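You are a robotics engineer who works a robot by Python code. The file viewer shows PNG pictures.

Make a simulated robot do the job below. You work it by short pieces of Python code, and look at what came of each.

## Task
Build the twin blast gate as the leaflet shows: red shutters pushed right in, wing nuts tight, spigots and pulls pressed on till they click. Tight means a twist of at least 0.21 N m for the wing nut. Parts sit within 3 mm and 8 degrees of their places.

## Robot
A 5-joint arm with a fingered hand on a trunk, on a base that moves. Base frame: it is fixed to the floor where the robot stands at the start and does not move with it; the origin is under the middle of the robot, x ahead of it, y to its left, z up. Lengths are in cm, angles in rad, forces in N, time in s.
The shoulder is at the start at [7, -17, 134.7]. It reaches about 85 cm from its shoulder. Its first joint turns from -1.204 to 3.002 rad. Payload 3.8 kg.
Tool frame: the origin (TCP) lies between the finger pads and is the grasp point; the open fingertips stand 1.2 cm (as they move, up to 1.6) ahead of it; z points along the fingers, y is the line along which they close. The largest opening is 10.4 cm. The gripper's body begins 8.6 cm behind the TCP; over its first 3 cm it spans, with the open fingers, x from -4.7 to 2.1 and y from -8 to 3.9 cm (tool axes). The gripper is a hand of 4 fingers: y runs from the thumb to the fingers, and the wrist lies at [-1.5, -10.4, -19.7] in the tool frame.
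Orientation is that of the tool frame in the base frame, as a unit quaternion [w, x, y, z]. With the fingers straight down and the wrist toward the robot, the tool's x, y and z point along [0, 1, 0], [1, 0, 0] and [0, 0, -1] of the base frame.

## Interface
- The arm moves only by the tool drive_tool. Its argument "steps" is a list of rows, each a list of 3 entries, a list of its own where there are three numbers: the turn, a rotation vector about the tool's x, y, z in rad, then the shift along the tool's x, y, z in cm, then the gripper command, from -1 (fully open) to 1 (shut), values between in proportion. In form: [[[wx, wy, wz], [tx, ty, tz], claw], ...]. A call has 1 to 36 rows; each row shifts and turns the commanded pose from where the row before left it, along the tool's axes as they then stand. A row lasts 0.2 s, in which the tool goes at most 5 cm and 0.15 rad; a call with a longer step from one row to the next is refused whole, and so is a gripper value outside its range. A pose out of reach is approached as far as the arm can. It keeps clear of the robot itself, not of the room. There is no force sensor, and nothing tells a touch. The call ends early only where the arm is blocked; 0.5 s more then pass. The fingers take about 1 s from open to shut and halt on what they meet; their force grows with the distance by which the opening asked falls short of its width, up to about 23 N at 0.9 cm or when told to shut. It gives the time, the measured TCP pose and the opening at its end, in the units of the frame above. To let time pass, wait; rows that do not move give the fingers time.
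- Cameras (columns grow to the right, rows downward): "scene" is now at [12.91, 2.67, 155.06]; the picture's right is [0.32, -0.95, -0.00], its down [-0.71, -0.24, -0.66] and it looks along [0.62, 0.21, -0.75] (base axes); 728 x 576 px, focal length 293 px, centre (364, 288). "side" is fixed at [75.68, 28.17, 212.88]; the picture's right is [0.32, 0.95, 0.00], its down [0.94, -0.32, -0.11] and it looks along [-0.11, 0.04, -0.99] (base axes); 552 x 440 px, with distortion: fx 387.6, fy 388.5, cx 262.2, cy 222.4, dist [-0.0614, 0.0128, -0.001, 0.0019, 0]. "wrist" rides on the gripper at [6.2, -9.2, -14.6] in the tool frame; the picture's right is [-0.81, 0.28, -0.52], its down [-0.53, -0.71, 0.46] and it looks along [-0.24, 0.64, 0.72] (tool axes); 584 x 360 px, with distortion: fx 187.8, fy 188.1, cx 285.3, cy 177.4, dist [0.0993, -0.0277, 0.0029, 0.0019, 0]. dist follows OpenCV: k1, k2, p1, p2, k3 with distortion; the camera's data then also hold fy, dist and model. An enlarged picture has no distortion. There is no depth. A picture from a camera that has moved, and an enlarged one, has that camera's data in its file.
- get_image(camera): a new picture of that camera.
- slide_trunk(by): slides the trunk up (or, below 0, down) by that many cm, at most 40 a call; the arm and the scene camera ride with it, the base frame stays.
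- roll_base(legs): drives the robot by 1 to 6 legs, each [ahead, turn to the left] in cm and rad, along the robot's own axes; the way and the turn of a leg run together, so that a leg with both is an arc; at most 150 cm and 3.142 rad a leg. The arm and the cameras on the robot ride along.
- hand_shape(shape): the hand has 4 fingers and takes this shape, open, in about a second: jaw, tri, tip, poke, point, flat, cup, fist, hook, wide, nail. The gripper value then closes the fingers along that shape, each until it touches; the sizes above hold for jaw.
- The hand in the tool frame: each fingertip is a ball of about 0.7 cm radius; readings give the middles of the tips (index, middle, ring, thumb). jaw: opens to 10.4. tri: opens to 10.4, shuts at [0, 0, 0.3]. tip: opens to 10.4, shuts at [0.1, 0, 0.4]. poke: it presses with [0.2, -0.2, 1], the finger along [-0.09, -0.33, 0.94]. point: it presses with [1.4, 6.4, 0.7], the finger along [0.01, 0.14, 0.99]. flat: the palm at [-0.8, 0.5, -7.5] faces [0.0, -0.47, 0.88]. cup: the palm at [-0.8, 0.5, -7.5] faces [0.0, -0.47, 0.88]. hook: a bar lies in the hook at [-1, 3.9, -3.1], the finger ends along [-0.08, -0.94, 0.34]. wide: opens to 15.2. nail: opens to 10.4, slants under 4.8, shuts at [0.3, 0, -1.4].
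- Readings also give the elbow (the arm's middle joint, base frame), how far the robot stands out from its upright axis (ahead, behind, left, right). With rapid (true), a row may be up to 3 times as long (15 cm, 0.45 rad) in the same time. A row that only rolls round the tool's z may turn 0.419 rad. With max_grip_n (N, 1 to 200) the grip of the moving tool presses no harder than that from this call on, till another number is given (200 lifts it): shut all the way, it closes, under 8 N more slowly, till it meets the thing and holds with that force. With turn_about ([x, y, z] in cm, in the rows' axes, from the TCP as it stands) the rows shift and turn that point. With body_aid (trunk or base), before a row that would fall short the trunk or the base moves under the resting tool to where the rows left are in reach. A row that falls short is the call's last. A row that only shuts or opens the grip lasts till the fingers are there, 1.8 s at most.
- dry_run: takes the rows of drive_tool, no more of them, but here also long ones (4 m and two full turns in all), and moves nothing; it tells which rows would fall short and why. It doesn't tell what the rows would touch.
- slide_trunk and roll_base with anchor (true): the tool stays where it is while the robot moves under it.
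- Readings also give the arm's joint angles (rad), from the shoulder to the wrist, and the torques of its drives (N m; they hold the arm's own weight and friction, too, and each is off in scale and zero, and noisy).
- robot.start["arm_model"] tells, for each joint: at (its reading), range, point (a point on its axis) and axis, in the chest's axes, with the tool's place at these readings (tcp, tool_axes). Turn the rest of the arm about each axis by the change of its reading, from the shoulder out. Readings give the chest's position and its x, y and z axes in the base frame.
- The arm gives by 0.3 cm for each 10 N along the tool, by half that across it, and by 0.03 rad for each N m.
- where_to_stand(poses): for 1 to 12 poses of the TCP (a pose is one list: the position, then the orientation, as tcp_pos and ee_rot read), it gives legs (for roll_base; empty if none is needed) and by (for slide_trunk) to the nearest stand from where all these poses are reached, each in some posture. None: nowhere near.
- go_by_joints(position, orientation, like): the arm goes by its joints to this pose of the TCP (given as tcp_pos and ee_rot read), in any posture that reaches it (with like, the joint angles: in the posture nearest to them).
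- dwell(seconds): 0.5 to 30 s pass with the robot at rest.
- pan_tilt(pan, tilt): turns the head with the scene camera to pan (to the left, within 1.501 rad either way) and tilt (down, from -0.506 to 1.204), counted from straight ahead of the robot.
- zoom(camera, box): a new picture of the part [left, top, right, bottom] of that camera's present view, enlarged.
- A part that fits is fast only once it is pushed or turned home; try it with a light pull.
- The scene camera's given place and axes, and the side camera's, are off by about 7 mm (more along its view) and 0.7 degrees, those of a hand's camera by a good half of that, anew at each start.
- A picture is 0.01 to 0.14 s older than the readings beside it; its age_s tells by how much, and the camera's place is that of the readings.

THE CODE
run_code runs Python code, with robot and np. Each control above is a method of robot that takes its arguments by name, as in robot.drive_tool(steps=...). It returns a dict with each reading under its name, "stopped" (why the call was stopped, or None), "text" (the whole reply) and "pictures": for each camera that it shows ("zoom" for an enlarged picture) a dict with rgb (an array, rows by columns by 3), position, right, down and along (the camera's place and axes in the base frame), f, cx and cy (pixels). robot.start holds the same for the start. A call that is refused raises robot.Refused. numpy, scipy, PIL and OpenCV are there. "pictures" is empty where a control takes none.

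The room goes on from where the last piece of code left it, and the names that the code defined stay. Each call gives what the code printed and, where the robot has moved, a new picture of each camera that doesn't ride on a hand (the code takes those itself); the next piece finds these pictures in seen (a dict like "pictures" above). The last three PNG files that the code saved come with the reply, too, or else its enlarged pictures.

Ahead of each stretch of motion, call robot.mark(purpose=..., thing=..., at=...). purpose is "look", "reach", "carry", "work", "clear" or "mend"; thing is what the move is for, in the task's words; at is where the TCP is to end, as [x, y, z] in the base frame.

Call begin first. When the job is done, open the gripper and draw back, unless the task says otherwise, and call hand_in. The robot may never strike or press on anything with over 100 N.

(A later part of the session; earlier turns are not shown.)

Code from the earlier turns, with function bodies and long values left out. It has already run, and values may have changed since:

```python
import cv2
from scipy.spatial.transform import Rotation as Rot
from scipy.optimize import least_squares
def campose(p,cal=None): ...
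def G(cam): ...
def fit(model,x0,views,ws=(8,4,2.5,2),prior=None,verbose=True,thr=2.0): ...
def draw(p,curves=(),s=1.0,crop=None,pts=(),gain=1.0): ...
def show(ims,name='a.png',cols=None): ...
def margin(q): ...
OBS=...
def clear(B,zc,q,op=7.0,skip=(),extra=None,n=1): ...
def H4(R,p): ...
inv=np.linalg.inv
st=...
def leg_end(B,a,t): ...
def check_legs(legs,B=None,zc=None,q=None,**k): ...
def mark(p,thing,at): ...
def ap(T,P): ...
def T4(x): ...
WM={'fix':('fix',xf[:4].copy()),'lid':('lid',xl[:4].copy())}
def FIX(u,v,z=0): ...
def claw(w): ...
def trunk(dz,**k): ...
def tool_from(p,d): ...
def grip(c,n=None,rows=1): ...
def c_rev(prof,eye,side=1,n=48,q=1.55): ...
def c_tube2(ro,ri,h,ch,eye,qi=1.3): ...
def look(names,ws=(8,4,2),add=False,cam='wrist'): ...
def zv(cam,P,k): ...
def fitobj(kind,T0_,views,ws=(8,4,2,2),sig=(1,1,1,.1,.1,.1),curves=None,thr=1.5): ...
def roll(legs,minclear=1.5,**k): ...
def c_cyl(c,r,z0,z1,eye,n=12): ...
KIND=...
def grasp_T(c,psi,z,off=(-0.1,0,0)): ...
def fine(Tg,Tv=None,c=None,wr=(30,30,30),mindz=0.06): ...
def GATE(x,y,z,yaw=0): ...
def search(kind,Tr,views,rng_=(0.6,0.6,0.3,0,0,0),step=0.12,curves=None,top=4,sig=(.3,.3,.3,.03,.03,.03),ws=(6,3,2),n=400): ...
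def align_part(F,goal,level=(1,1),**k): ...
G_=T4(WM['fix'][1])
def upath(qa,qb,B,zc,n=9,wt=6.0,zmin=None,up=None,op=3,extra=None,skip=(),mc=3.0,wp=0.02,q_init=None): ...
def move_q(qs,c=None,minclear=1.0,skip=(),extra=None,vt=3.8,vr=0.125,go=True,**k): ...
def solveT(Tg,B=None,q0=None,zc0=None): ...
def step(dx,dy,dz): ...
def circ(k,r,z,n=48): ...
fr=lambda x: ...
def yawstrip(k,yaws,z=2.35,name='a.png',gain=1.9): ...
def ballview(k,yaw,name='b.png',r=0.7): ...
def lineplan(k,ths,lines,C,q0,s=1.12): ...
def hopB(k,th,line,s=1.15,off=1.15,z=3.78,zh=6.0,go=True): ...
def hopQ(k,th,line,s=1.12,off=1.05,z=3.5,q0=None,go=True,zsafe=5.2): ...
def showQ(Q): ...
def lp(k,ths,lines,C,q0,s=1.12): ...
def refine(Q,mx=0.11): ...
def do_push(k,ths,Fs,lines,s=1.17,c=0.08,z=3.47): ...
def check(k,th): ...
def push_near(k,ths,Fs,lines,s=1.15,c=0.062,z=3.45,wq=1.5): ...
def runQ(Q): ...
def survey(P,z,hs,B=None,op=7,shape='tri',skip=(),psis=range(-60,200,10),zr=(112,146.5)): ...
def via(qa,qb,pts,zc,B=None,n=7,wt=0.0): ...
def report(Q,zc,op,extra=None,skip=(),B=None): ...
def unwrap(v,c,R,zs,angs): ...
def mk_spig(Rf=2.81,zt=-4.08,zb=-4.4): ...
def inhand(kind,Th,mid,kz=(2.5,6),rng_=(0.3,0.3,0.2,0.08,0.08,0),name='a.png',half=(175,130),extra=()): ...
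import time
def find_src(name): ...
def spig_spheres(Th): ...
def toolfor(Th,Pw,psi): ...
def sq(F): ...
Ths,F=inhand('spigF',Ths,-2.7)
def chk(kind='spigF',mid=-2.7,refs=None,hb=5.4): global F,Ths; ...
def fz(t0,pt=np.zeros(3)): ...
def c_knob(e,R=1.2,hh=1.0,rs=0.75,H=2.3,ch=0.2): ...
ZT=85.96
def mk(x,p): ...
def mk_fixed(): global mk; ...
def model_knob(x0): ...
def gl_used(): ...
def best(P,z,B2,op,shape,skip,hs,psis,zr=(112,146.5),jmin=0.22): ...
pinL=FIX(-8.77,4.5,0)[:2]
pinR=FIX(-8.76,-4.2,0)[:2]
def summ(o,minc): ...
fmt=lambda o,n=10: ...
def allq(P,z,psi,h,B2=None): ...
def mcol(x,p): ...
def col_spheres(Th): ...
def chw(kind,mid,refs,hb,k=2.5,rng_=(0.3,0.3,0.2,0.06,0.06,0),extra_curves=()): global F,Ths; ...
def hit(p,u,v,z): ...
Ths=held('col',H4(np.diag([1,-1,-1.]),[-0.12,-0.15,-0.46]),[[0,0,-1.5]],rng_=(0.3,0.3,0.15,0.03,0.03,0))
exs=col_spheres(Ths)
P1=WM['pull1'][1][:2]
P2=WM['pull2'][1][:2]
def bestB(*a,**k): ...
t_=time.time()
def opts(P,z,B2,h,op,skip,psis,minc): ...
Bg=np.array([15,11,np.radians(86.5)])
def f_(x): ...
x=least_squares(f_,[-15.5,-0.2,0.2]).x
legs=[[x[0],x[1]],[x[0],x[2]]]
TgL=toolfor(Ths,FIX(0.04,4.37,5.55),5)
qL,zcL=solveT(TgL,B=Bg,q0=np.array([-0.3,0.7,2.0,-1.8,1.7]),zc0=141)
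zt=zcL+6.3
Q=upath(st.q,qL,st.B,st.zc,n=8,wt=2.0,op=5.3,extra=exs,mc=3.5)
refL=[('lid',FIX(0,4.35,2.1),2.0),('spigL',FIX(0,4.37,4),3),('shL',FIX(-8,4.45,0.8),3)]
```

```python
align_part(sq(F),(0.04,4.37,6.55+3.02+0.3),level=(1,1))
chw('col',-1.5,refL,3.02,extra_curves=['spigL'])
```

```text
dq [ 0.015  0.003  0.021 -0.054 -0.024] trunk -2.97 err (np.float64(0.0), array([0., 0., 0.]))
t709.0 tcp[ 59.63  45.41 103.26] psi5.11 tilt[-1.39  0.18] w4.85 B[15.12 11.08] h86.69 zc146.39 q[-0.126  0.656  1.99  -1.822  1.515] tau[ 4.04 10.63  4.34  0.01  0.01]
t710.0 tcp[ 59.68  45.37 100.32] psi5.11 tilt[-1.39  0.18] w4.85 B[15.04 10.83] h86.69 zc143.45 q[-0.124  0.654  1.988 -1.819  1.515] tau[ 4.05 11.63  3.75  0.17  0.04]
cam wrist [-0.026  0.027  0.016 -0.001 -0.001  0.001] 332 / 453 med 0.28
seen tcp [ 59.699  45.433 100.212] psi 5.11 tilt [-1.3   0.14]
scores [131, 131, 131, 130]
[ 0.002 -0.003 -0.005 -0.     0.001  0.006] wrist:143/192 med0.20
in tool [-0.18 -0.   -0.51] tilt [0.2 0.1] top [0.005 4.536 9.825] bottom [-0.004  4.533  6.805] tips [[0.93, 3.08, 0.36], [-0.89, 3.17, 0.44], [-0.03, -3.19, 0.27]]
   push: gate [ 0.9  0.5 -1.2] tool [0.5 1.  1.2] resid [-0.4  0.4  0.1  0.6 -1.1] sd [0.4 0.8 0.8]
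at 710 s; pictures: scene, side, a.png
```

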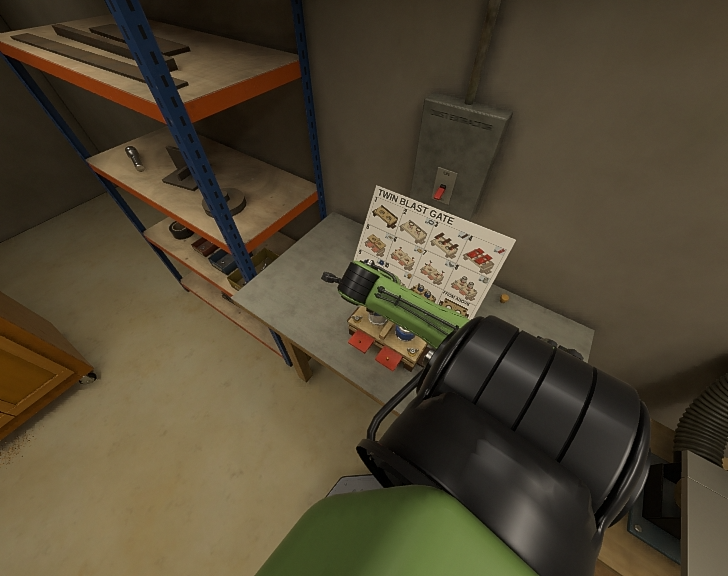

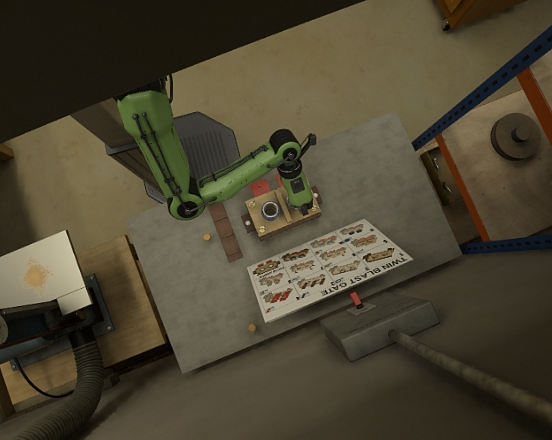

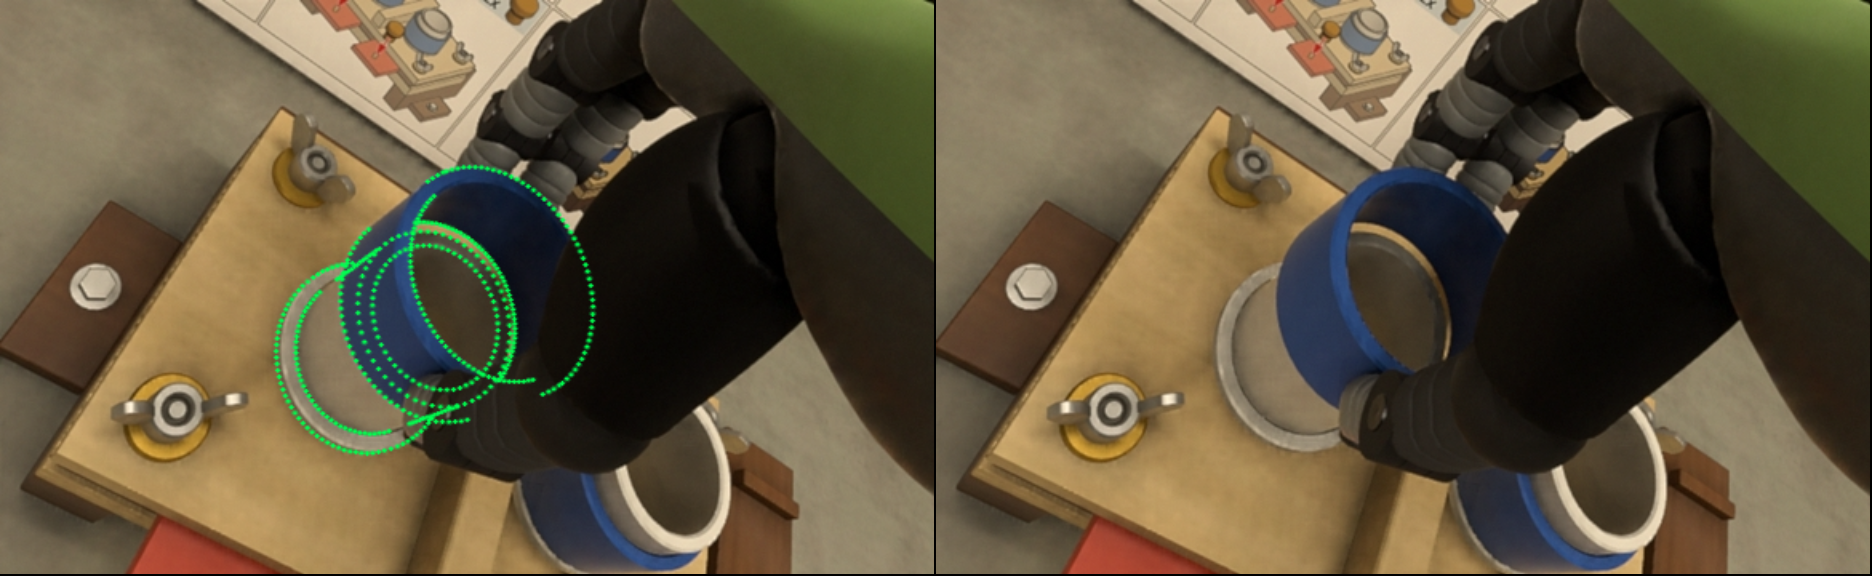

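```python
step(0.04,-0.14,-1.0)
chw('col',-1.5,refL,3.02)
```

```text
dq [-0.006  0.001 -0.003  0.008  0.004] trunk -0.78 err (np.float64(0.0), array([-0., -0., -0.]))
t710.6 tcp[59.61 45.19 99.98] psi5.11 tilt[-1.39  0.18] w4.85 B[15.06 10.82] h86.69 zc143.46 q[-0.134  0.656  1.986 -1.812  1.52 ] tau[ 4.42 12.    4.58  0.    0.07]
t711.3 tcp[59.79 45.22 99.11] psi5.11 tilt[-1.39  0.18] w4.85 B[15.04 10.97] h86.69 zc142.73 q[-0.133  0.656  1.984 -1.81   1.52 ] tau[ 3.82 11.94  4.13  0.09  0.07]
cam wrist [-0.083 -0.013  0.025 -0.001 -0.002  0.001] 319 / 436 med 0.3
seen tcp [59.81  45.232 99.171] psi 5.01 tilt [-1.47  0.2 ]
scores [103, 103, 103, 80]
[-0.    -0.001 -0.003  0.    -0.001  0.007] wrist:117/192 med0.19
in tool [-0.2   0.   -0.49] tilt [ 0.2 -0. ] top [0.109 4.317 8.759] bottom [0.101 4.317 5.739] tips [[0.93, 3.08, 0.36], [-0.89, 3.17, 0.44], [-0.03, -3.19, 0.27]]
   push: gate [ 0.6  0.2 -0.1] tool [0.2 0.6 0.1] resid [-1.   0.4  0.4  0.4 -0.2] sd [0.4 0.8 0.8]
at 711 s; pictures: scene, side, a.png
```

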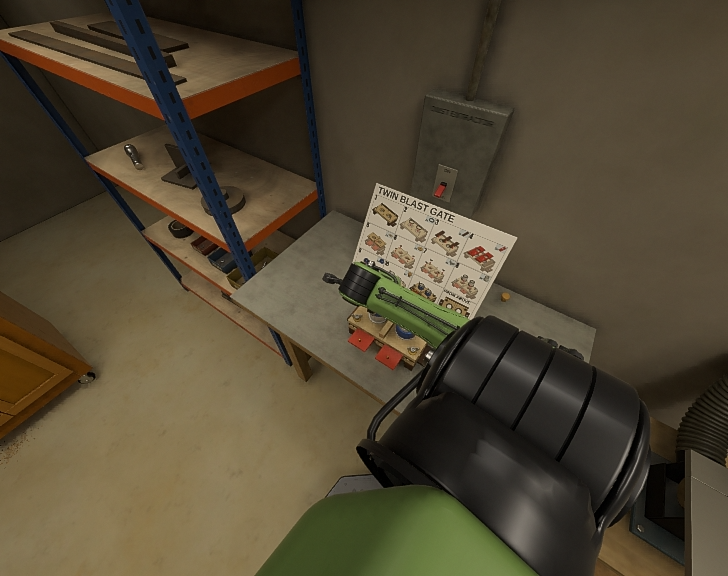

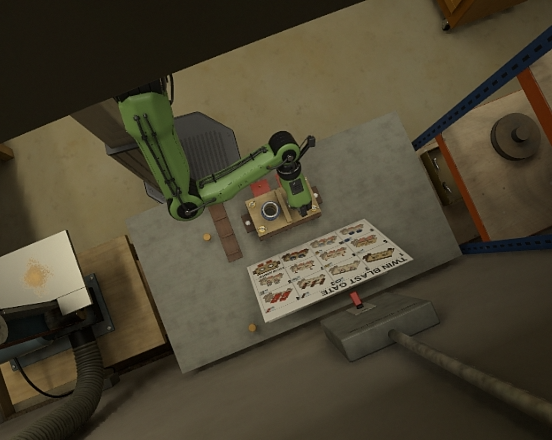

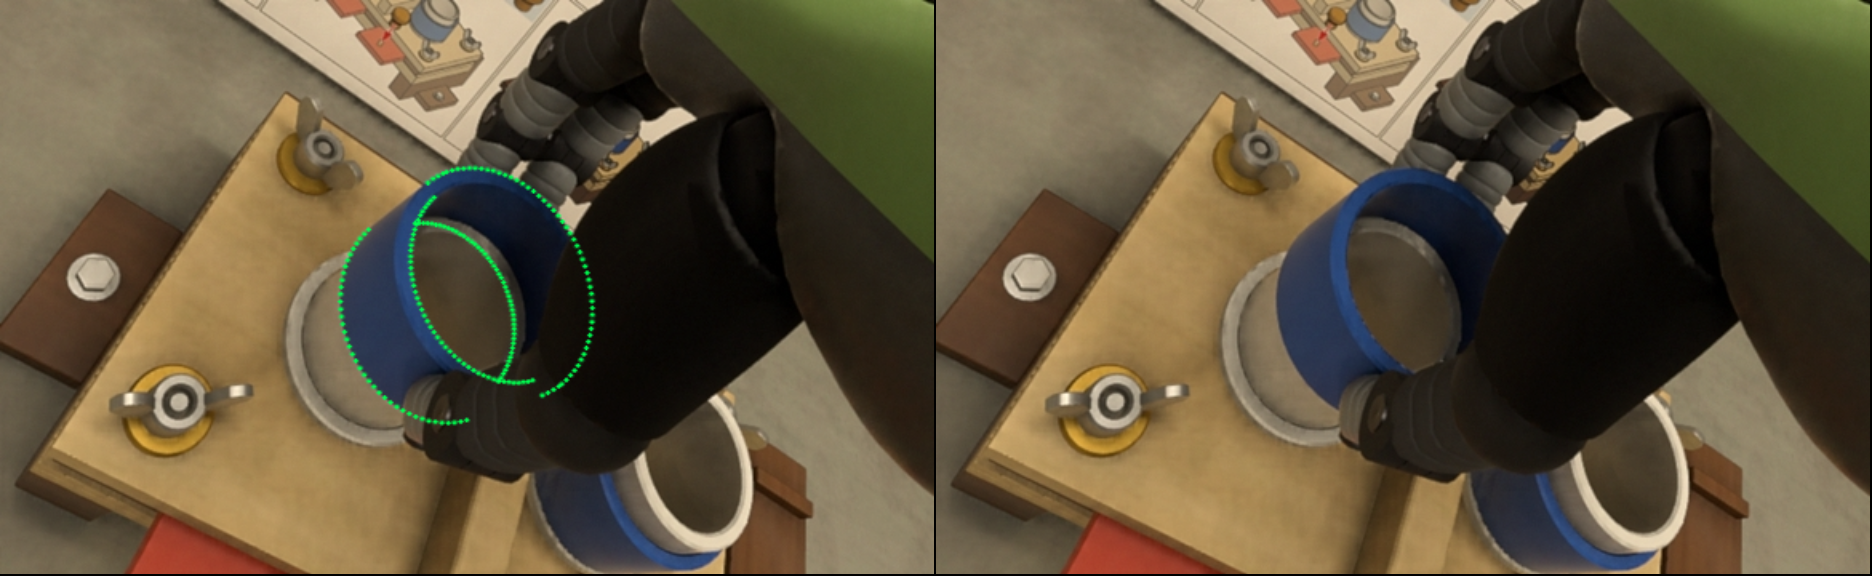

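```python
trunk(-3.35)
chw('col',-1.5,refL,3.02,rng_=(0.1,0.1,0.15,0.02,0.02,0))
```

```text
t712.4 tcp[59.7  45.15 95.93] psi5.11 tilt[-1.31  0.27] w4.85 B[14.98 10.88] h86.69 zc139.39 q[-0.129  0.658  1.986 -1.813  1.518] tau[2.82 9.05 3.1  0.13 0.03]
cam wrist [-0.044  0.055 -0.009 -0.001 -0.002  0.001] 322 / 390 med 0.23
seen tcp [59.751 45.272 96.055] psi 5.06 tilt [-1.33  0.29]
scores [66, 65, 63, 30]
[-0.097 -0.164 -0.301  0.005 -0.013  0.015] wrist:91/192 med0.26
in tool [-0.22 -0.03 -0.58] tilt [ 0.  -0.9] top [0.022 4.333 5.738] bottom [0.022 4.381 2.719] tips [[0.93, 3.08, 0.36], [-0.89, 3.17, 0.44], [-0.03, -3.19, 0.27]]
   push: gate [-0.5  0.6 -4.6] tool [ 0.7 -0.5  4.6] resid [-0.6  0.2  0.1  0.3 -0.2] sd [0.4 0.8 0.8]
at 712 s; pictures: scene, side, a.png
```

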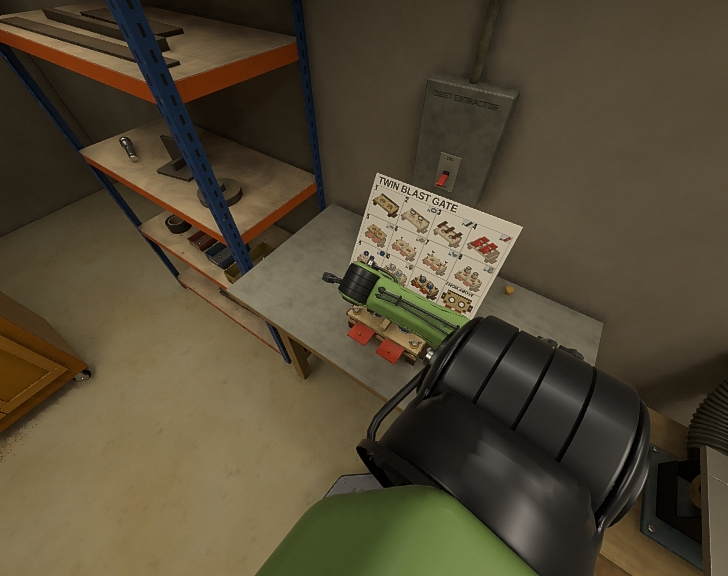

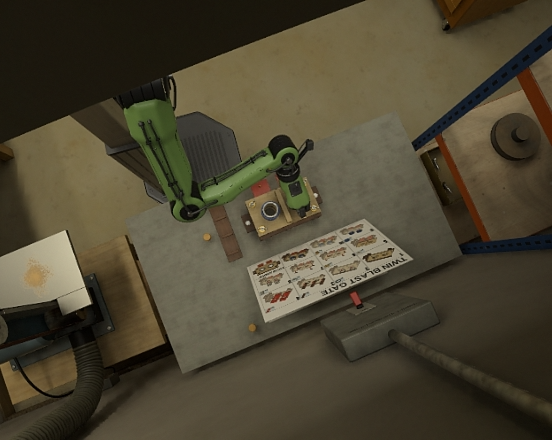

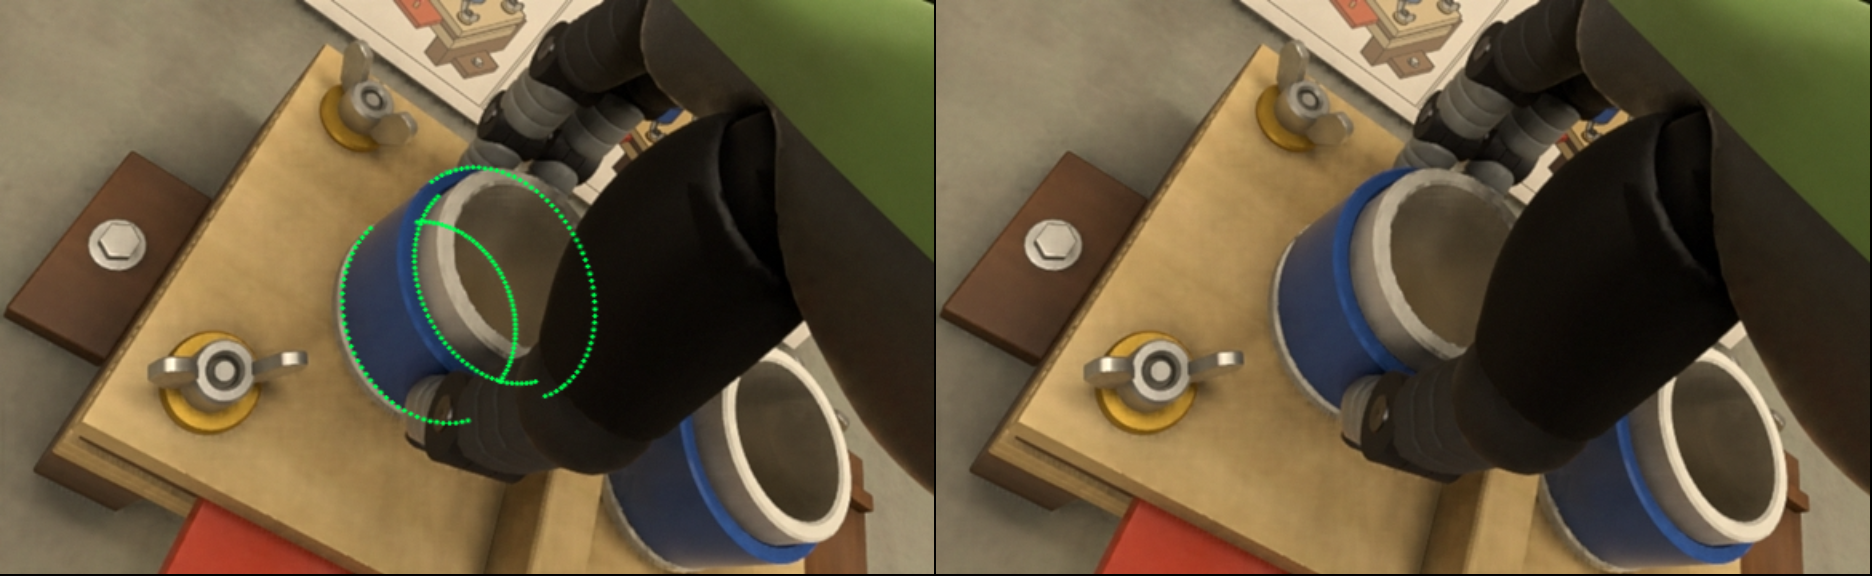

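```python
WM['colL']=('col',np.r_[FIX(0.04,4.37,5.55),0.0]); OBS['colL']=(FIX(0.04,4.37,4.0),np.array([2.7,2.7,1.55]),None)
hd=np.degrees(st.h)
for nm,P,z,ps in [('pull1',P1,88.3,range(-35,0,5)),('pull2',P2,88.3,range(30,100,10)),('pinL',pinL,94.0,range(20,120,10)),('pinR',pinR,94.0,range(0,120,10))]:
    for psi in ps:
        for zc,q,mg in allq(P,z,psi,hd):
            if q[1]<1.5: print(nm,psi,zc,q,mg,clear(st.B,zc,q,3.6,('table','fix','legR',nm,'sh'+nm[-1]),None,n=2))
```

```text
pull1 -20 143.5 [-1.    0.78  1.96 -1.34  2.45] 0.15 [(2.6, 'rib2'), (3.6, 'rib3')]
pull2 30 135.1 [-1.01  1.29  0.86  0.16  2.13] 0.14 [(0.4, 'wall'), (2.3, 'leaf')]
pull2 40 134.6 [-0.93  1.26  0.75  0.34  1.92] 0.22 [(0.4, 'wall'), (2.6, 'foot')]
pull2 50 133.1 [-0.9   1.26  0.65  0.54  1.77] 0.25 [(0.4, 'wall'), (2.3, 'foot')]
pull2 60 130.6 [-0.89  1.28  0.54  0.74  1.65] 0.26 [(0.2, 'wall'), (2.5, 'foot')]
pull2 70 127.0 [-0.9   1.32  0.43  0.96  1.55] 0.25 [(0.3, 'wall'), (2.4, 'foot')]
pull2 80 121.7 [-0.91  1.38  0.28  1.21  1.47] 0.24 [(0.3, 'wall'), (2.4, 'foot')]
pinL 30 131.5 [-0.2   0.61  2.36 -1.86  1.21] 0.15 [(1.2, 'nutFL'), (1.2, 'colL')]
pinL 40 136.4 [-0.33  0.61  2.26 -1.56  1.13] 0.25 [(1.3, 'nutFL'), (1.5, 'colL')]
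pinL 50 141.8 [-0.39  0.58  2.11 -1.26  0.99] 0.4 [(1.1, 'nutFL'), (1.5, 'spigL')]
pinR 40 135.7 [-0.73  0.94  2.44 -1.44  1.56] 0.07 [(0.5, 'handle'), (1.5, 'colR')]
pinR 80 142.7 [-0.89  1.04  2.13 -0.64  1.13] 0.27 [(0.8, 'handle'), (1.7, 'spigR')]
pinR 90 142.3 [-0.94  1.16  2.11 -0.5   1.11] 0.21 [(1.5, 'handle'), (2.2, 'spigR')]
pinR 100 142.0 [-0.98  1.26  2.07 -0.35  1.07] 0.17 [(2.0, 'handle'), (2.5, 'nutFR')]
pinR 110 141.8 [-1.02  1.35  2.02 -0.21  1.02] 0.13 [(1.7, 'nutFR'), (1.8, 'handle')]
at 712 s; pictures: none, as the robot has not moved
```

```python
Tp1=grasp_T(P1,np.radians(-20),88.25,off=(-0.08,-0.1,0))
qp,zcp=solveT(Tp1,q0=np.array([-1.,0.78,1.96,-1.34,2.45]),zc0=143.5); print(qp,zcp)
mark('clear','blue collar on the left spigot',st.T[:3,3]+[0,0,7])
grip(claw(6.5),200,rows=2)
trunk(zcp+3.2-st.zc)
Q=upath(st.q,qp,st.B,st.zc,n=8,wt=0.3,op=5,mc=3.0,zmin=92)
```

```text
[-0.992  0.781  1.949 -1.337  2.447] 143.6155984981906
t713.7 tcp[59.68 45.14 95.81] psi5.11 tilt[-1.47  0.26] w6.56 B[15.06 10.96] h86.69 zc139.28 q[-0.133  0.656  1.984 -1.81   1.52 ] tau[ 3.7  11.54  4.08  0.05  0.07]
tips [[1.0, 3.91, 0.45], [-0.92, 3.99, 0.46], [-2.52, -0.74, -5.59], [-0.02, -4.09, 0.27]]
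t715.1 tcp[ 59.7   45.   103.22] psi5.11 tilt[-1.3  0.1] w6.57 B[15.04 10.93] h86.69 zc146.84 q[-0.134  0.656  1.984 -1.808  1.522] tau[ 4.42 12.06  4.15 -0.05  0.01]
[ 60.  42. 101.] psi 2 tilt 1 (2.9, 'spigL') | [ 61.  40. 100.] psi 0 tilt 1 (2.1, 'spigR') | [60. 36. 97.] psi -2 tilt 1 (-0.0, 'spigR') | [61. 33. 96.] psi -4 tilt 1 (-0.2, 'colR') | [62. 28. 95.] psi -7 tilt 2 (0.8, 'fix') | [61. 26. 94.] psi -10 tilt 1 (3.0, 'fix') | [61. 22. 93.] psi -13 tilt 0 (4.1, 'rib3') | [61. 19. 92.] psi -16 tilt 0 (2.9, 'pull1') | [61. 15. 91.] psi -19 tilt 0 (2.2, 'pull1') |
at 715 s; pictures: scene, side
```

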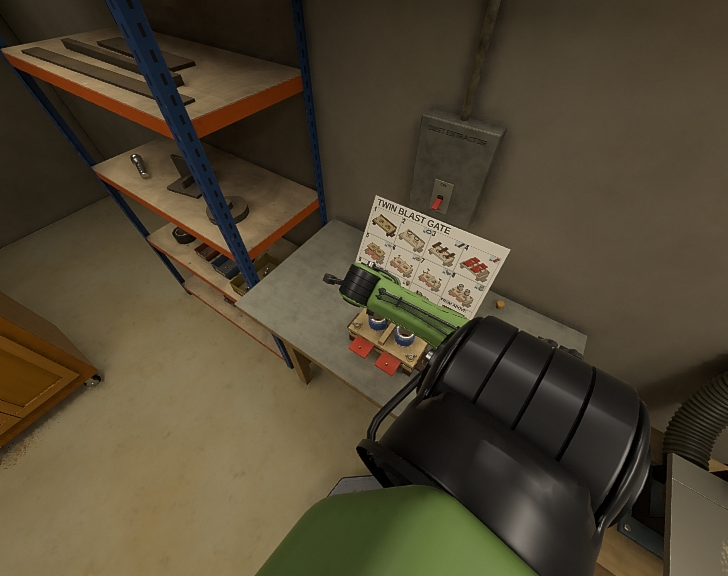

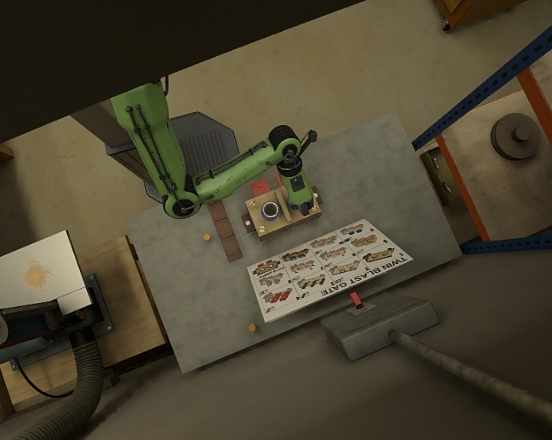

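```python
for wt in (0.0,1.0):
    Q=via(st.q,qp,[(60.3,35,102.5),(61,23,97.5)],st.zc,n=8,wt=wt); report(Q,st.zc,5.0); print(np.array(Q).round(2)[[1,3,5,7]].tolist())
```

```text
[ 60.  41. 103.] psi 3 tilt 3 (4.6, 'spigL') | [ 60.  38. 103.] psi 2 tilt 5 (4.1, 'spigR') | [ 60.  34. 102.] psi 1 tilt 7 (3.4, 'spigR') | [ 61.  31. 101.] psi 0 tilt 8 (3.6, 'spigR') | [ 61.  27. 100.] psi -2 tilt 8 (4.2, 'nutFR') | [61. 24. 98.] psi -5 tilt 7 (5.7, 'nutFR') | [61. 21. 96.] psi -9 tilt 5 (7.1, 'rib2') | [61. 18. 94.] psi -14 tilt 3 (4.5, 'pull1') | [61. 15. 91.] psi -19 tilt 0 (2.2, 'pull1') | 
[[-0.38, 0.76, 2.13, -1.83, 1.71], [-0.61, 0.83, 2.18, -1.79, 1.91], [-0.81, 0.85, 2.14, -1.66, 2.13], [-0.95, 0.82, 2.03, -1.45, 2.34]]
[ 60.  41. 103.] psi 3 tilt 3 (4.6, 'spigL') | [ 60.  38. 103.] psi 2 tilt 5 (4.1, 'spigR') | [ 60.  34. 102.] psi 0 tilt 6 (3.4, 'spigR') | [ 61.  31. 101.] psi -1 tilt 7 (3.6, 'spigR') | [ 61.  27. 100.] psi -3 tilt 7 (4.1, 'nutFR') | [61. 24. 98.] psi -6 tilt 6 (5.6, 'nutFR') | [61. 21. 96.] psi -10 tilt 4 (7.1, 'rib2') | [61. 18. 94.] psi -14 tilt 2 (4.4, 'pull1') | [61. 15. 91.] psi -19 tilt 0 (2.2, 'pull1') | 
[[-0.38, 0.76, 2.13, -1.83, 1.73], [-0.62, 0.84, 2.18, -1.78, 1.95], [-0.82, 0.86, 2.14, -1.65, 2.17], [-0.96, 0.82, 2.03, -1.44, 2.36]]
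at 715 s; pictures: none, as the robot has not moved
```

```python
mark('reach','near wooden pull',Tp1[:3,3])
Q=via(st.q,qp,[(60.3,35,102.5),(61,23,97.5)],st.zc,n=8,wt=0.0)
move_q(Q,claw(3.9),op=4.2,vt=2.8)
print(st.q-qp)
st.wr=G('wrist'); st.Tv=tool_from(st.wr,np.zeros(6))
v=zv('wrist',np.r_[P1,87.4],6)
Tw_,C=search('knob',H4(np.eye(3),np.r_[P1,ZT+2.55]),[v],(0.4,0.4,0.2,0,0,0),sig=(1,1,.3,.003,.003,.003)); print(Tw_[:3,3],'in tool',ap(inv(st.Tv),Tw_[:3,3]),st.Tv[:3,3])
show([draw(v,C[0],gain=1.3),draw(st.wr,gain=1.3)])
```

```text
rows 14 off 0.01 share 0.4 clear 2.1 pull1
t718.5 tcp[61.38 14.63 91.55] psi-19.95 tilt[-0.13  0.19] w3.92 B[15.02 10.93] h86.69 zc146.85 q[-0.995  0.785  1.948 -1.335  2.45 ] tau[-4.46  7.51  2.19 -0.33  0.1 ]
[-0.003  0.004 -0.001  0.002  0.003]
scores [78, 78, 78, 78]
[ 0.    -0.    -0.001  0.     0.     0.   ] wrist:84/104 med0.12
[60.95  14.509 88.642] in tool [-0.261 -0.345  3.085] [61.354 14.64  91.728]
at 718 s; pictures: scene, side, a.png
```

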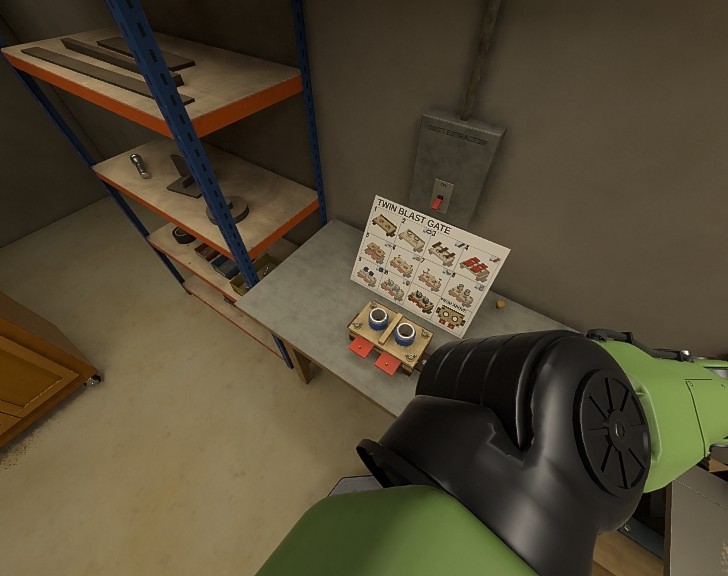

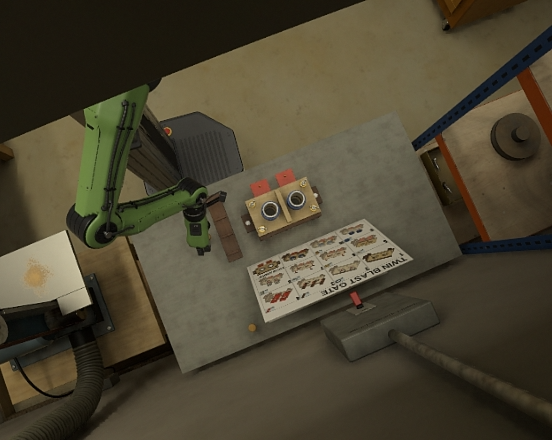

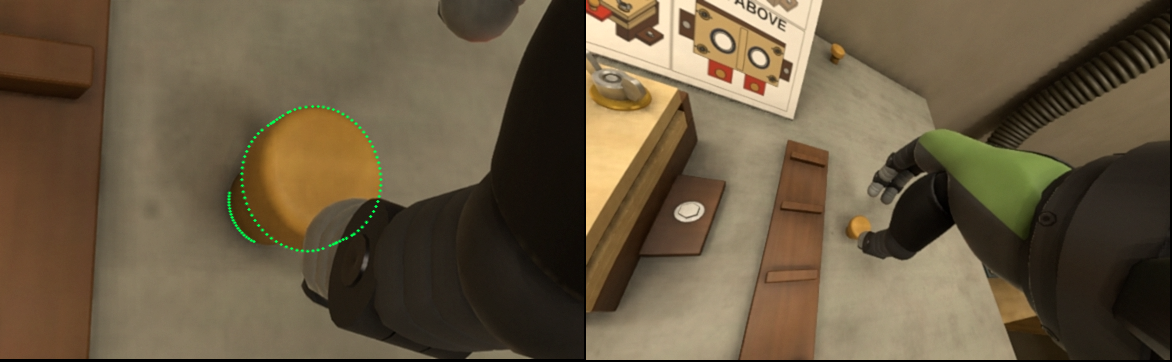

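```python
look([('rack',[59.4,20.6,86.8],1.6),('fix',FIX(0,-11,-2),2.5),('pull1',np.r_[P1,87.4],6)])
v=zv('wrist',np.r_[P1,87.4],6)
Tw_,C=search('knob',H4(np.eye(3),np.r_[P1,ZT+2.55]),[v],(0.4,0.4,0.2,0,0,0),sig=(1,1,.3,.003,.003,.003)); print(Tw_[:3,3],'in tool',ap(inv(st.Tv),Tw_[:3,3]))
gsp=[('lid',FIX(0,0,2),6),('fix',FIX(0,0,2),6),'pull2']
look(gsp,cam='scene')
ims=[]
for nm,y in (('colL',4.37),('colR',-4.325)):
    vs=[zv('scene',FIX(0,y,4),12),zv('side',FIX(0,y,4),12)]
    def cc(e): return c_tube2(2.813,2.453,3.02,0.08,e)[:1]+[circ([0,0,-0.04],2.79,60)]
    T_,C=fitobj('col',GATE(0.04,y,5.55,0),vs,ws=(4,2,2),sig=(.1,.1,.3,.01,.01,.01),curves=cc); print(nm,(inv(G_)@T_)[:3,3]); ims.append(draw(vs[0],C[0],gain=1.2))
show(ims)
ims=[]
for nm,y in (('shL',4.45),('shR',-4.33)):
    vs=[zv('scene',FIX(-8.5,y,0.8),14),zv('side',FIX(-8.5,y,0.8),14)]
    T_,C=fitobj('shf',T4(WM[nm][1]),vs,ws=(6,3,2),sig=(.3,.3,.1,.003,.01,.03)); Fg=inv(G_)@T_; print(nm,Fg[:3,3],np.degrees(Rot.from_matrix(Fg[:3,:3]).as_rotvec()).round(2)); ims+=[draw(v,c,gain=1.2) for v,c in zip(vs,C)]
show(ims,'b.png',cols=2)
```

```text
cam wrist [-0.124  0.031  0.161  0.001 -0.002  0.002] 242 / 255 med 0.22
seen tcp [61.441 14.699 91.522] psi -20.03 tilt [0.12 0.23]
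scores [77, 77, 77, 77]
[-0.001  0.     0.001  0.    -0.001  0.   ] wrist:83/104 med0.15
[61.037 14.579 88.453] in tool [-0.258 -0.351  3.067]
cam scene [ 0.038 -0.066  0.013 -0.     0.     0.   ] 391 / 504 med 0.2
[ 0.066 -0.02  -0.014  0.002 -0.013 -0.001] scene:69/108 med0.38 side:61/108 med0.84
colL [0.106 4.35  5.536]
[ 0.042 -0.033  0.022  0.009 -0.015 -0.002] scene:60/108 med0.38 side:72/108 med0.58
colR [ 0.082 -4.358  5.572]
[-0.003  0.037 -0.302  0.002  0.029  0.003] scene:90/90 med0.19 side:90/90 med0.28
shL [-0.076  4.486  0.534] [ 0.14  1.68 -0.32]
[-0.023  0.065 -0.682  0.001  0.066  0.004] scene:86/90 med0.20 side:89/90 med0.21
shR [-0.083 -4.262  0.143] [ 0.07  3.79 -0.65]
at 718 s; pictures: a.png, b.png
```

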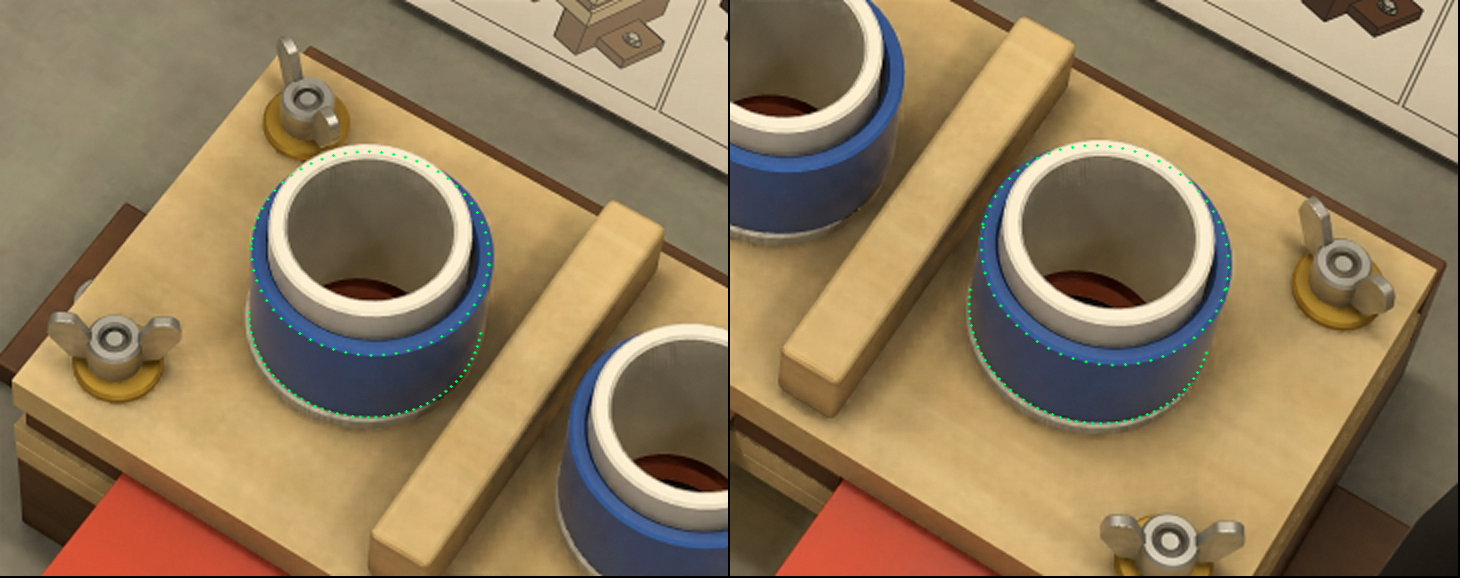

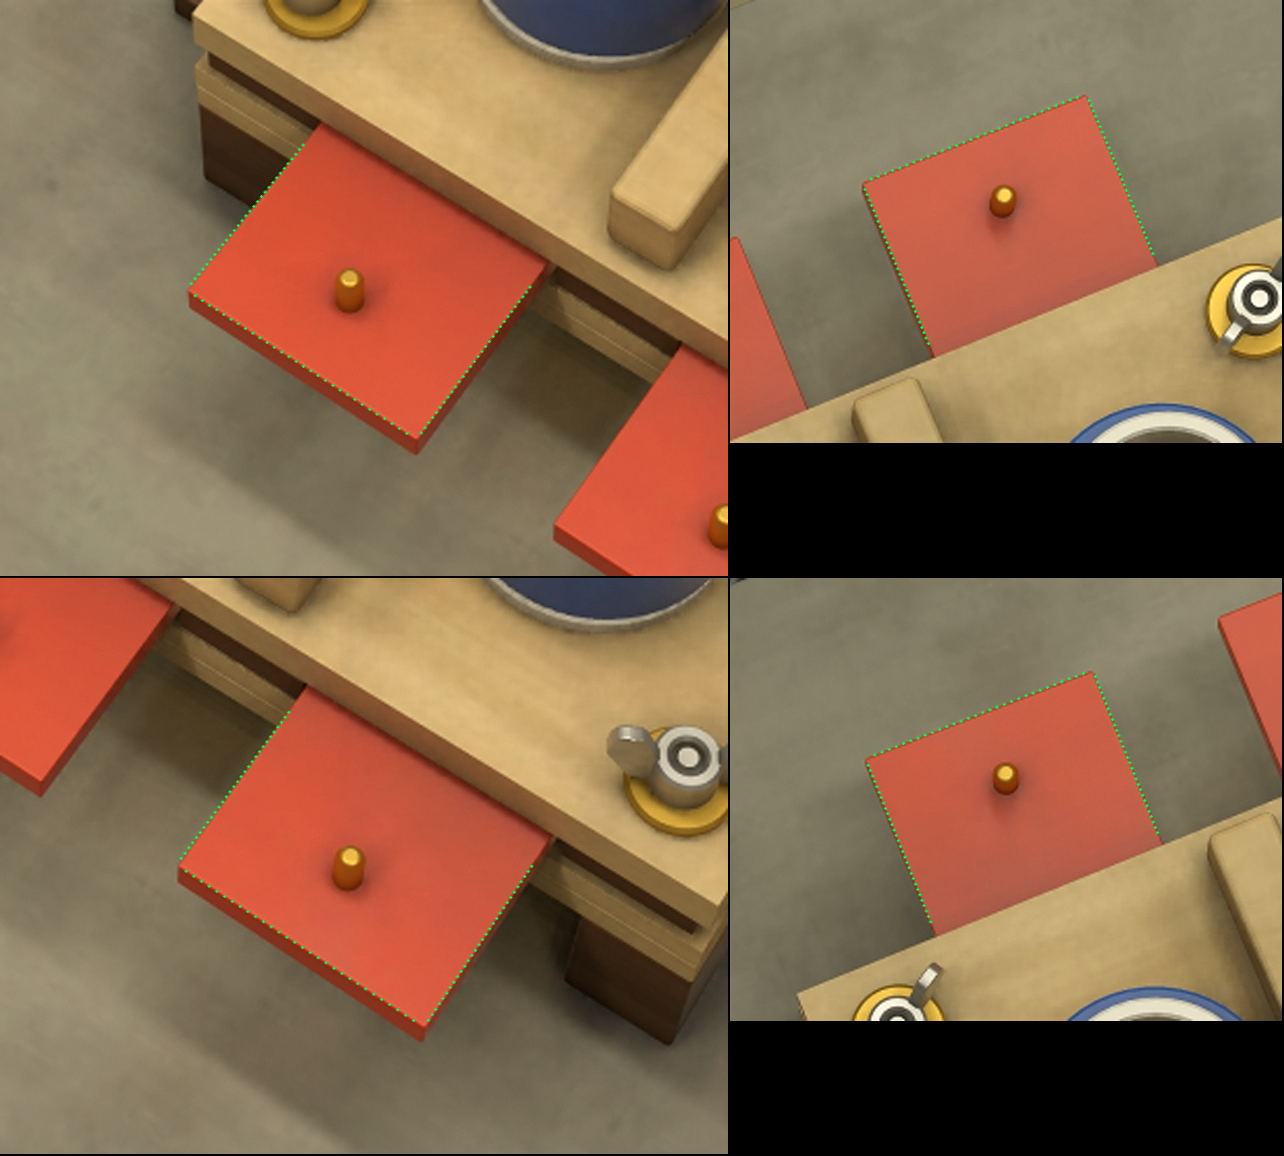

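```python
def c_peg(e,r=0.29,h=0.9,rt=0.17,ch=0.2):
    """origin: middle of the foot"""
    pr=[(0,0),(r,0),(r,h-ch),(rt,h),(0,h)]
    return c_rev(pr,e,1,n=20,q=1.45)+c_cyl((0,0),r,0.08,h-ch-0.03,e,6)
PV={}
for nm,y in (('L',4.5),('R',-4.2)):
    PV[nm]=[zv('scene',FIX(-8.77,y,1.2),24),zv('side',FIX(-8.77,y,1.2),24)]
allv=PV['L']+PV['R']
def mp(x,p):
    i=0 if any(p is v for v in PV['L']) else 2
    c=FIX(x[i],x[i+1],x[4]); return [k+c for k in c_peg(campose(p)[0]-c,*x[5:9])]
x0=np.array([-8.77,4.5,-8.76,-4.2,0.83,0.29,0.9,0.17,0.2])
x=fit(mp,x0,allv,ws=(10,6,3,2),prior=lambda x:(x[4:]-x0[4:])/np.array([0.05,.1,.2,.05,.1])*0.3,thr=0.8); xp=x
show([draw(v,mp(x,v),s=3,crop=(FIX(x[0 if i<2 else 2],x[1 if i<2 else 3],1.2),70),gain=1.2) for i,v in enumerate(allv)],cols=4)
```

```text
[-8.874  4.538 -8.868 -4.189  0.82   0.293  0.918  0.167  0.633] scene:52/52 med0.15 side:46/52 med0.14 scene:49/52 med0.19 side:45/52 med0.16
at 718 s; pictures: a.png
```

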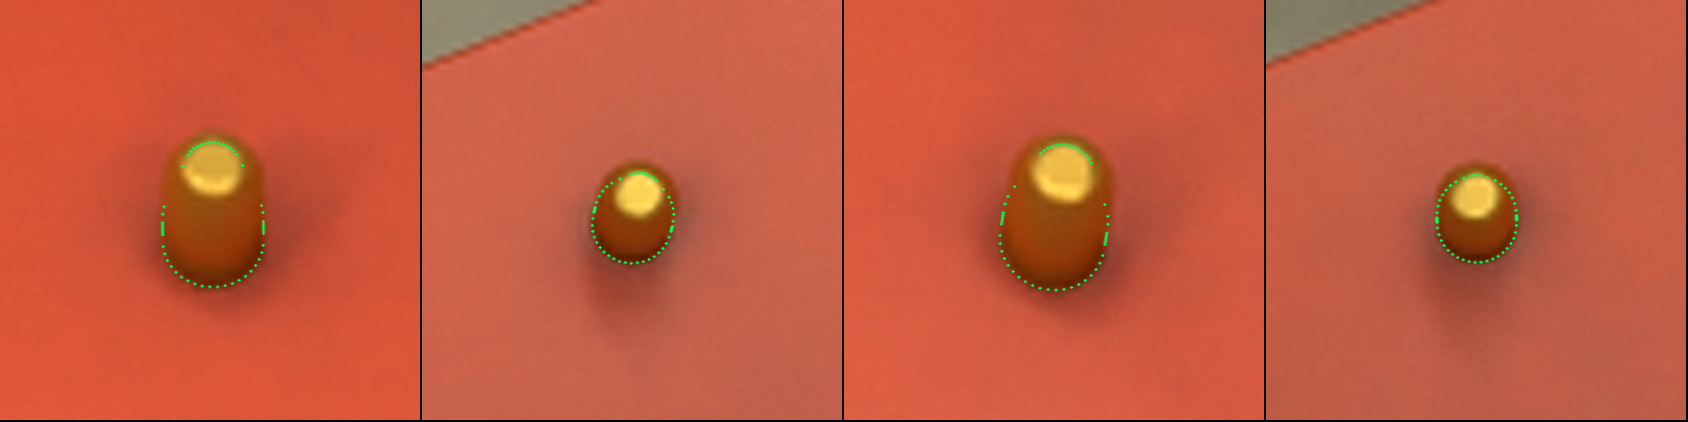

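```python
def c_peg2(e,r=0.293,h=0.92,rt=0.165):
    return [c_rev([(0,0),(r,0),(r,h-0.13),(rt,h),(0,h)],e,1,n=20,q=1.45)[0],circ([0,0,h],rt,20)]+c_cyl((0,0),r,0.08,h-0.2,e,7)
def mp2(x,p):
    i=0 if any(p is v for v in PV['L']) else 2
    c=FIX(x[i],x[i+1],x[4]); return [k+c for k in c_peg2(campose(p)[0]-c,*x[5:8])]
x=fit(mp2,xp[:8],allv,ws=(3,2),prior=lambda x:(x[4:]-xp[4:8])/np.array([0.05,.1,.2,.05])*0.3,thr=0.8); xp2=x
KIND['peg']=lambda e:c_peg2(e,*xp2[5:8])
WM['pinL']=('peg',np.r_[FIX(x[0],x[1],x[4]),0]); WM['pinR']=('peg',np.r_[FIX(x[2],x[3],x[4]),0])
pinL=WM['pinL'][1][:2]; pinR=WM['pinR'][1][:2]
print(st.tips.round(2).tolist())
def seeknob(P,refs):
    look(refs); v=zv('wrist',np.r_[P,87.4],6)
    T_,C=search('knob',H4(np.eye(3),np.r_[P,ZT+2.55]),[v],(0.4,0.4,0.2,0,0,0),sig=(1,1,.3,.003,.003,.003)); k=ap(inv(st.Tv),T_[:3,3]); print(T_[:3,3],'in tool',k)
    show([draw(v,C[0],gain=1.3),draw(st.wr,gain=1.3)]); return k
k_=ap(inv(st.Tv),Tw_[:3,3]); d_=st.Tv[:3,:3]@(k_-[0,0.02,0.0]); d_[:2]*=0.9
fine(H4(st.Tv[:3,:3],st.Tv[:3,3]+[d_[0],d_[1],-3.3]))
rp1=[('rack',[59.4,20.6,86.8],1.6),('fix',FIX(0,-11,-2),2.5),('pull1',np.r_[P1,87.4],6)]
k_=seeknob(P1,rp1)
```

```text
[-8.875  4.536 -8.869 -4.191  0.819  0.292  0.93   0.164] scene:54/54 med0.16 side:54/54 med0.17 scene:54/54 med0.21 side:54/54 med0.20
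[[0.96, 2.59, 0.37], [-0.91, 2.73, 0.42], [-2.52, -0.77, -5.53], [0.03, -2.68, 0.32]]
dq [-0.016  0.008  0.027 -0.016  0.014] trunk -3.83 err (np.float64(0.0), array([-0.,  0., -0.]))
t719.2 tcp[60.96 14.65 92.02] psi-19.95 tilt[-0.13  0.19] w3.92 B[15.02 10.93] h86.69 zc146.84 q[-1.009  0.791  1.976 -1.354  2.463] tau[-3.6   6.65  2.56 -0.35  0.04]
t720.3 tcp[61.04 14.61 88.23] psi-19.95 tilt[-0.13  0.19] w3.92 B[15.13 10.91] h86.69 zc143.01 q[-1.012  0.794  1.976 -1.353  2.466] tau[-3.97  6.18  2.67 -0.41  0.  ]
cam wrist [ 0.037  0.007 -0.001  0.002 -0.001  0.004] 257 / 279 med 0.3
seen tcp [61.02  14.617 88.313] psi -20.05 tilt [0.17 0.26]
scores [102, 102, 102, 102]
[-0. -0.  0.  0. -0. -0.] wrist:112/116 med0.16
[61.035 14.584 88.465] in tool [-0.026  0.026 -0.152]
at 720 s; pictures: scene, side, a.png
```

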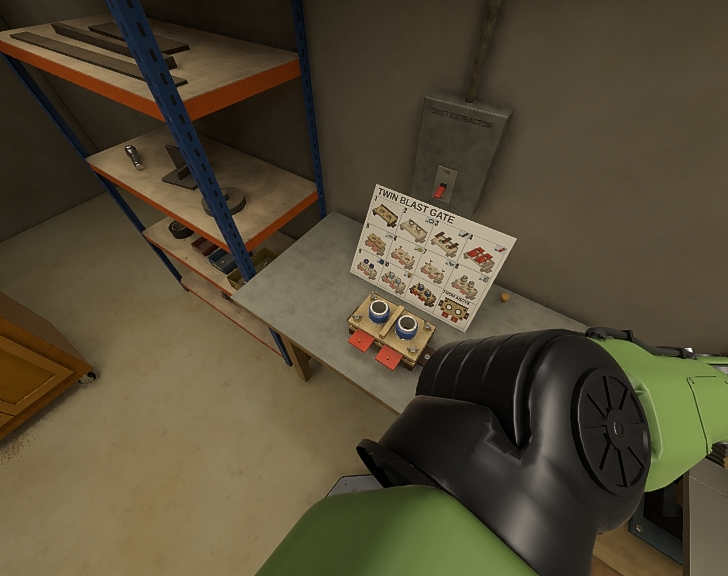

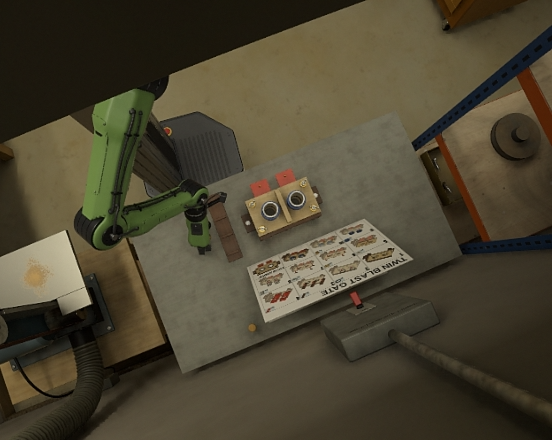

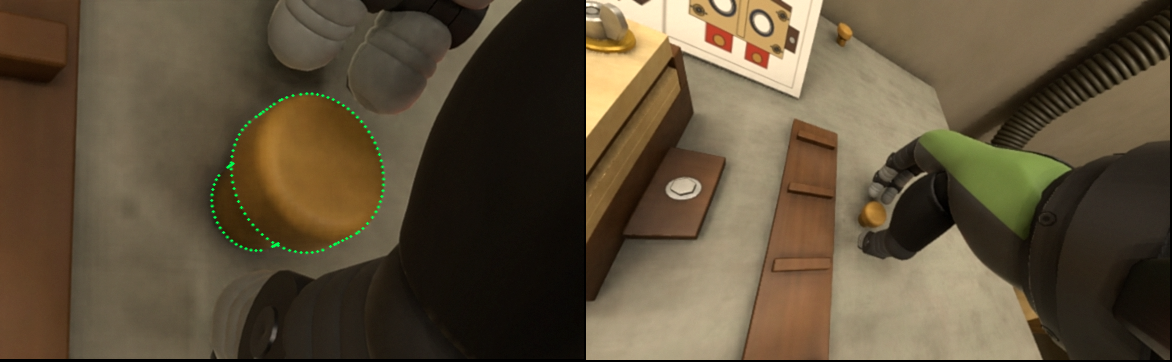

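```python
grip(1,7,rows=5)
look(rp1)
Ths=H4(np.diag([1,-1,-1.]),k_)
Tr=st.Tv@Ths; v=zv('wrist',ap(Tr,[0,0,-1.2]),6)
T_,C=search('knob',Tr,[v],(0.2,0.2,0.1,0.06,0.06,0)); Ths=inv(st.Tv)@T_; print('in tool',Ths[:3,3],'tilt',np.degrees(T_[:2,2]).round(1),T_[:3,3])
show([cv2.resize(draw(v,C[0],gain=1.4),None,fx=1.6,fy=1.6),cv2.resize(draw(v,gain=1.4),None,fx=1.6,fy=1.6)])
```

```text
t722.4 tcp[61.06 14.61 88.22] psi-19.95 tilt[-0.13  0.19] w1.61 B[15.16 10.91] h86.69 zc143.01 q[-1.011  0.792  1.976 -1.353  2.466] tau[-4.16  7.21  2.45 -0.26  0.04]
tips [[0.88, 1.18, 0.37], [-0.93, 1.36, 0.42], [-2.46, -0.7, -6.09], [0.03, -1.89, 0.28]]
cam wrist [ 0.08  -0.006 -0.145  0.001 -0.     0.001] 186 / 215 med 0.11
seen tcp [60.951 14.635 88.435] psi -20.02 tilt [0.06 0.18]
scores [73, 73, 73, 70]
[-0.002 -0.002 -0.003  0.    -0.     0.006] wrist:79/116 med0.19
in tool [-0.134 -0.179 -0.166] tilt [0.3 0.3] [60.736 14.571 88.6  ]
at 722 s; pictures: scene, side, a.png
```

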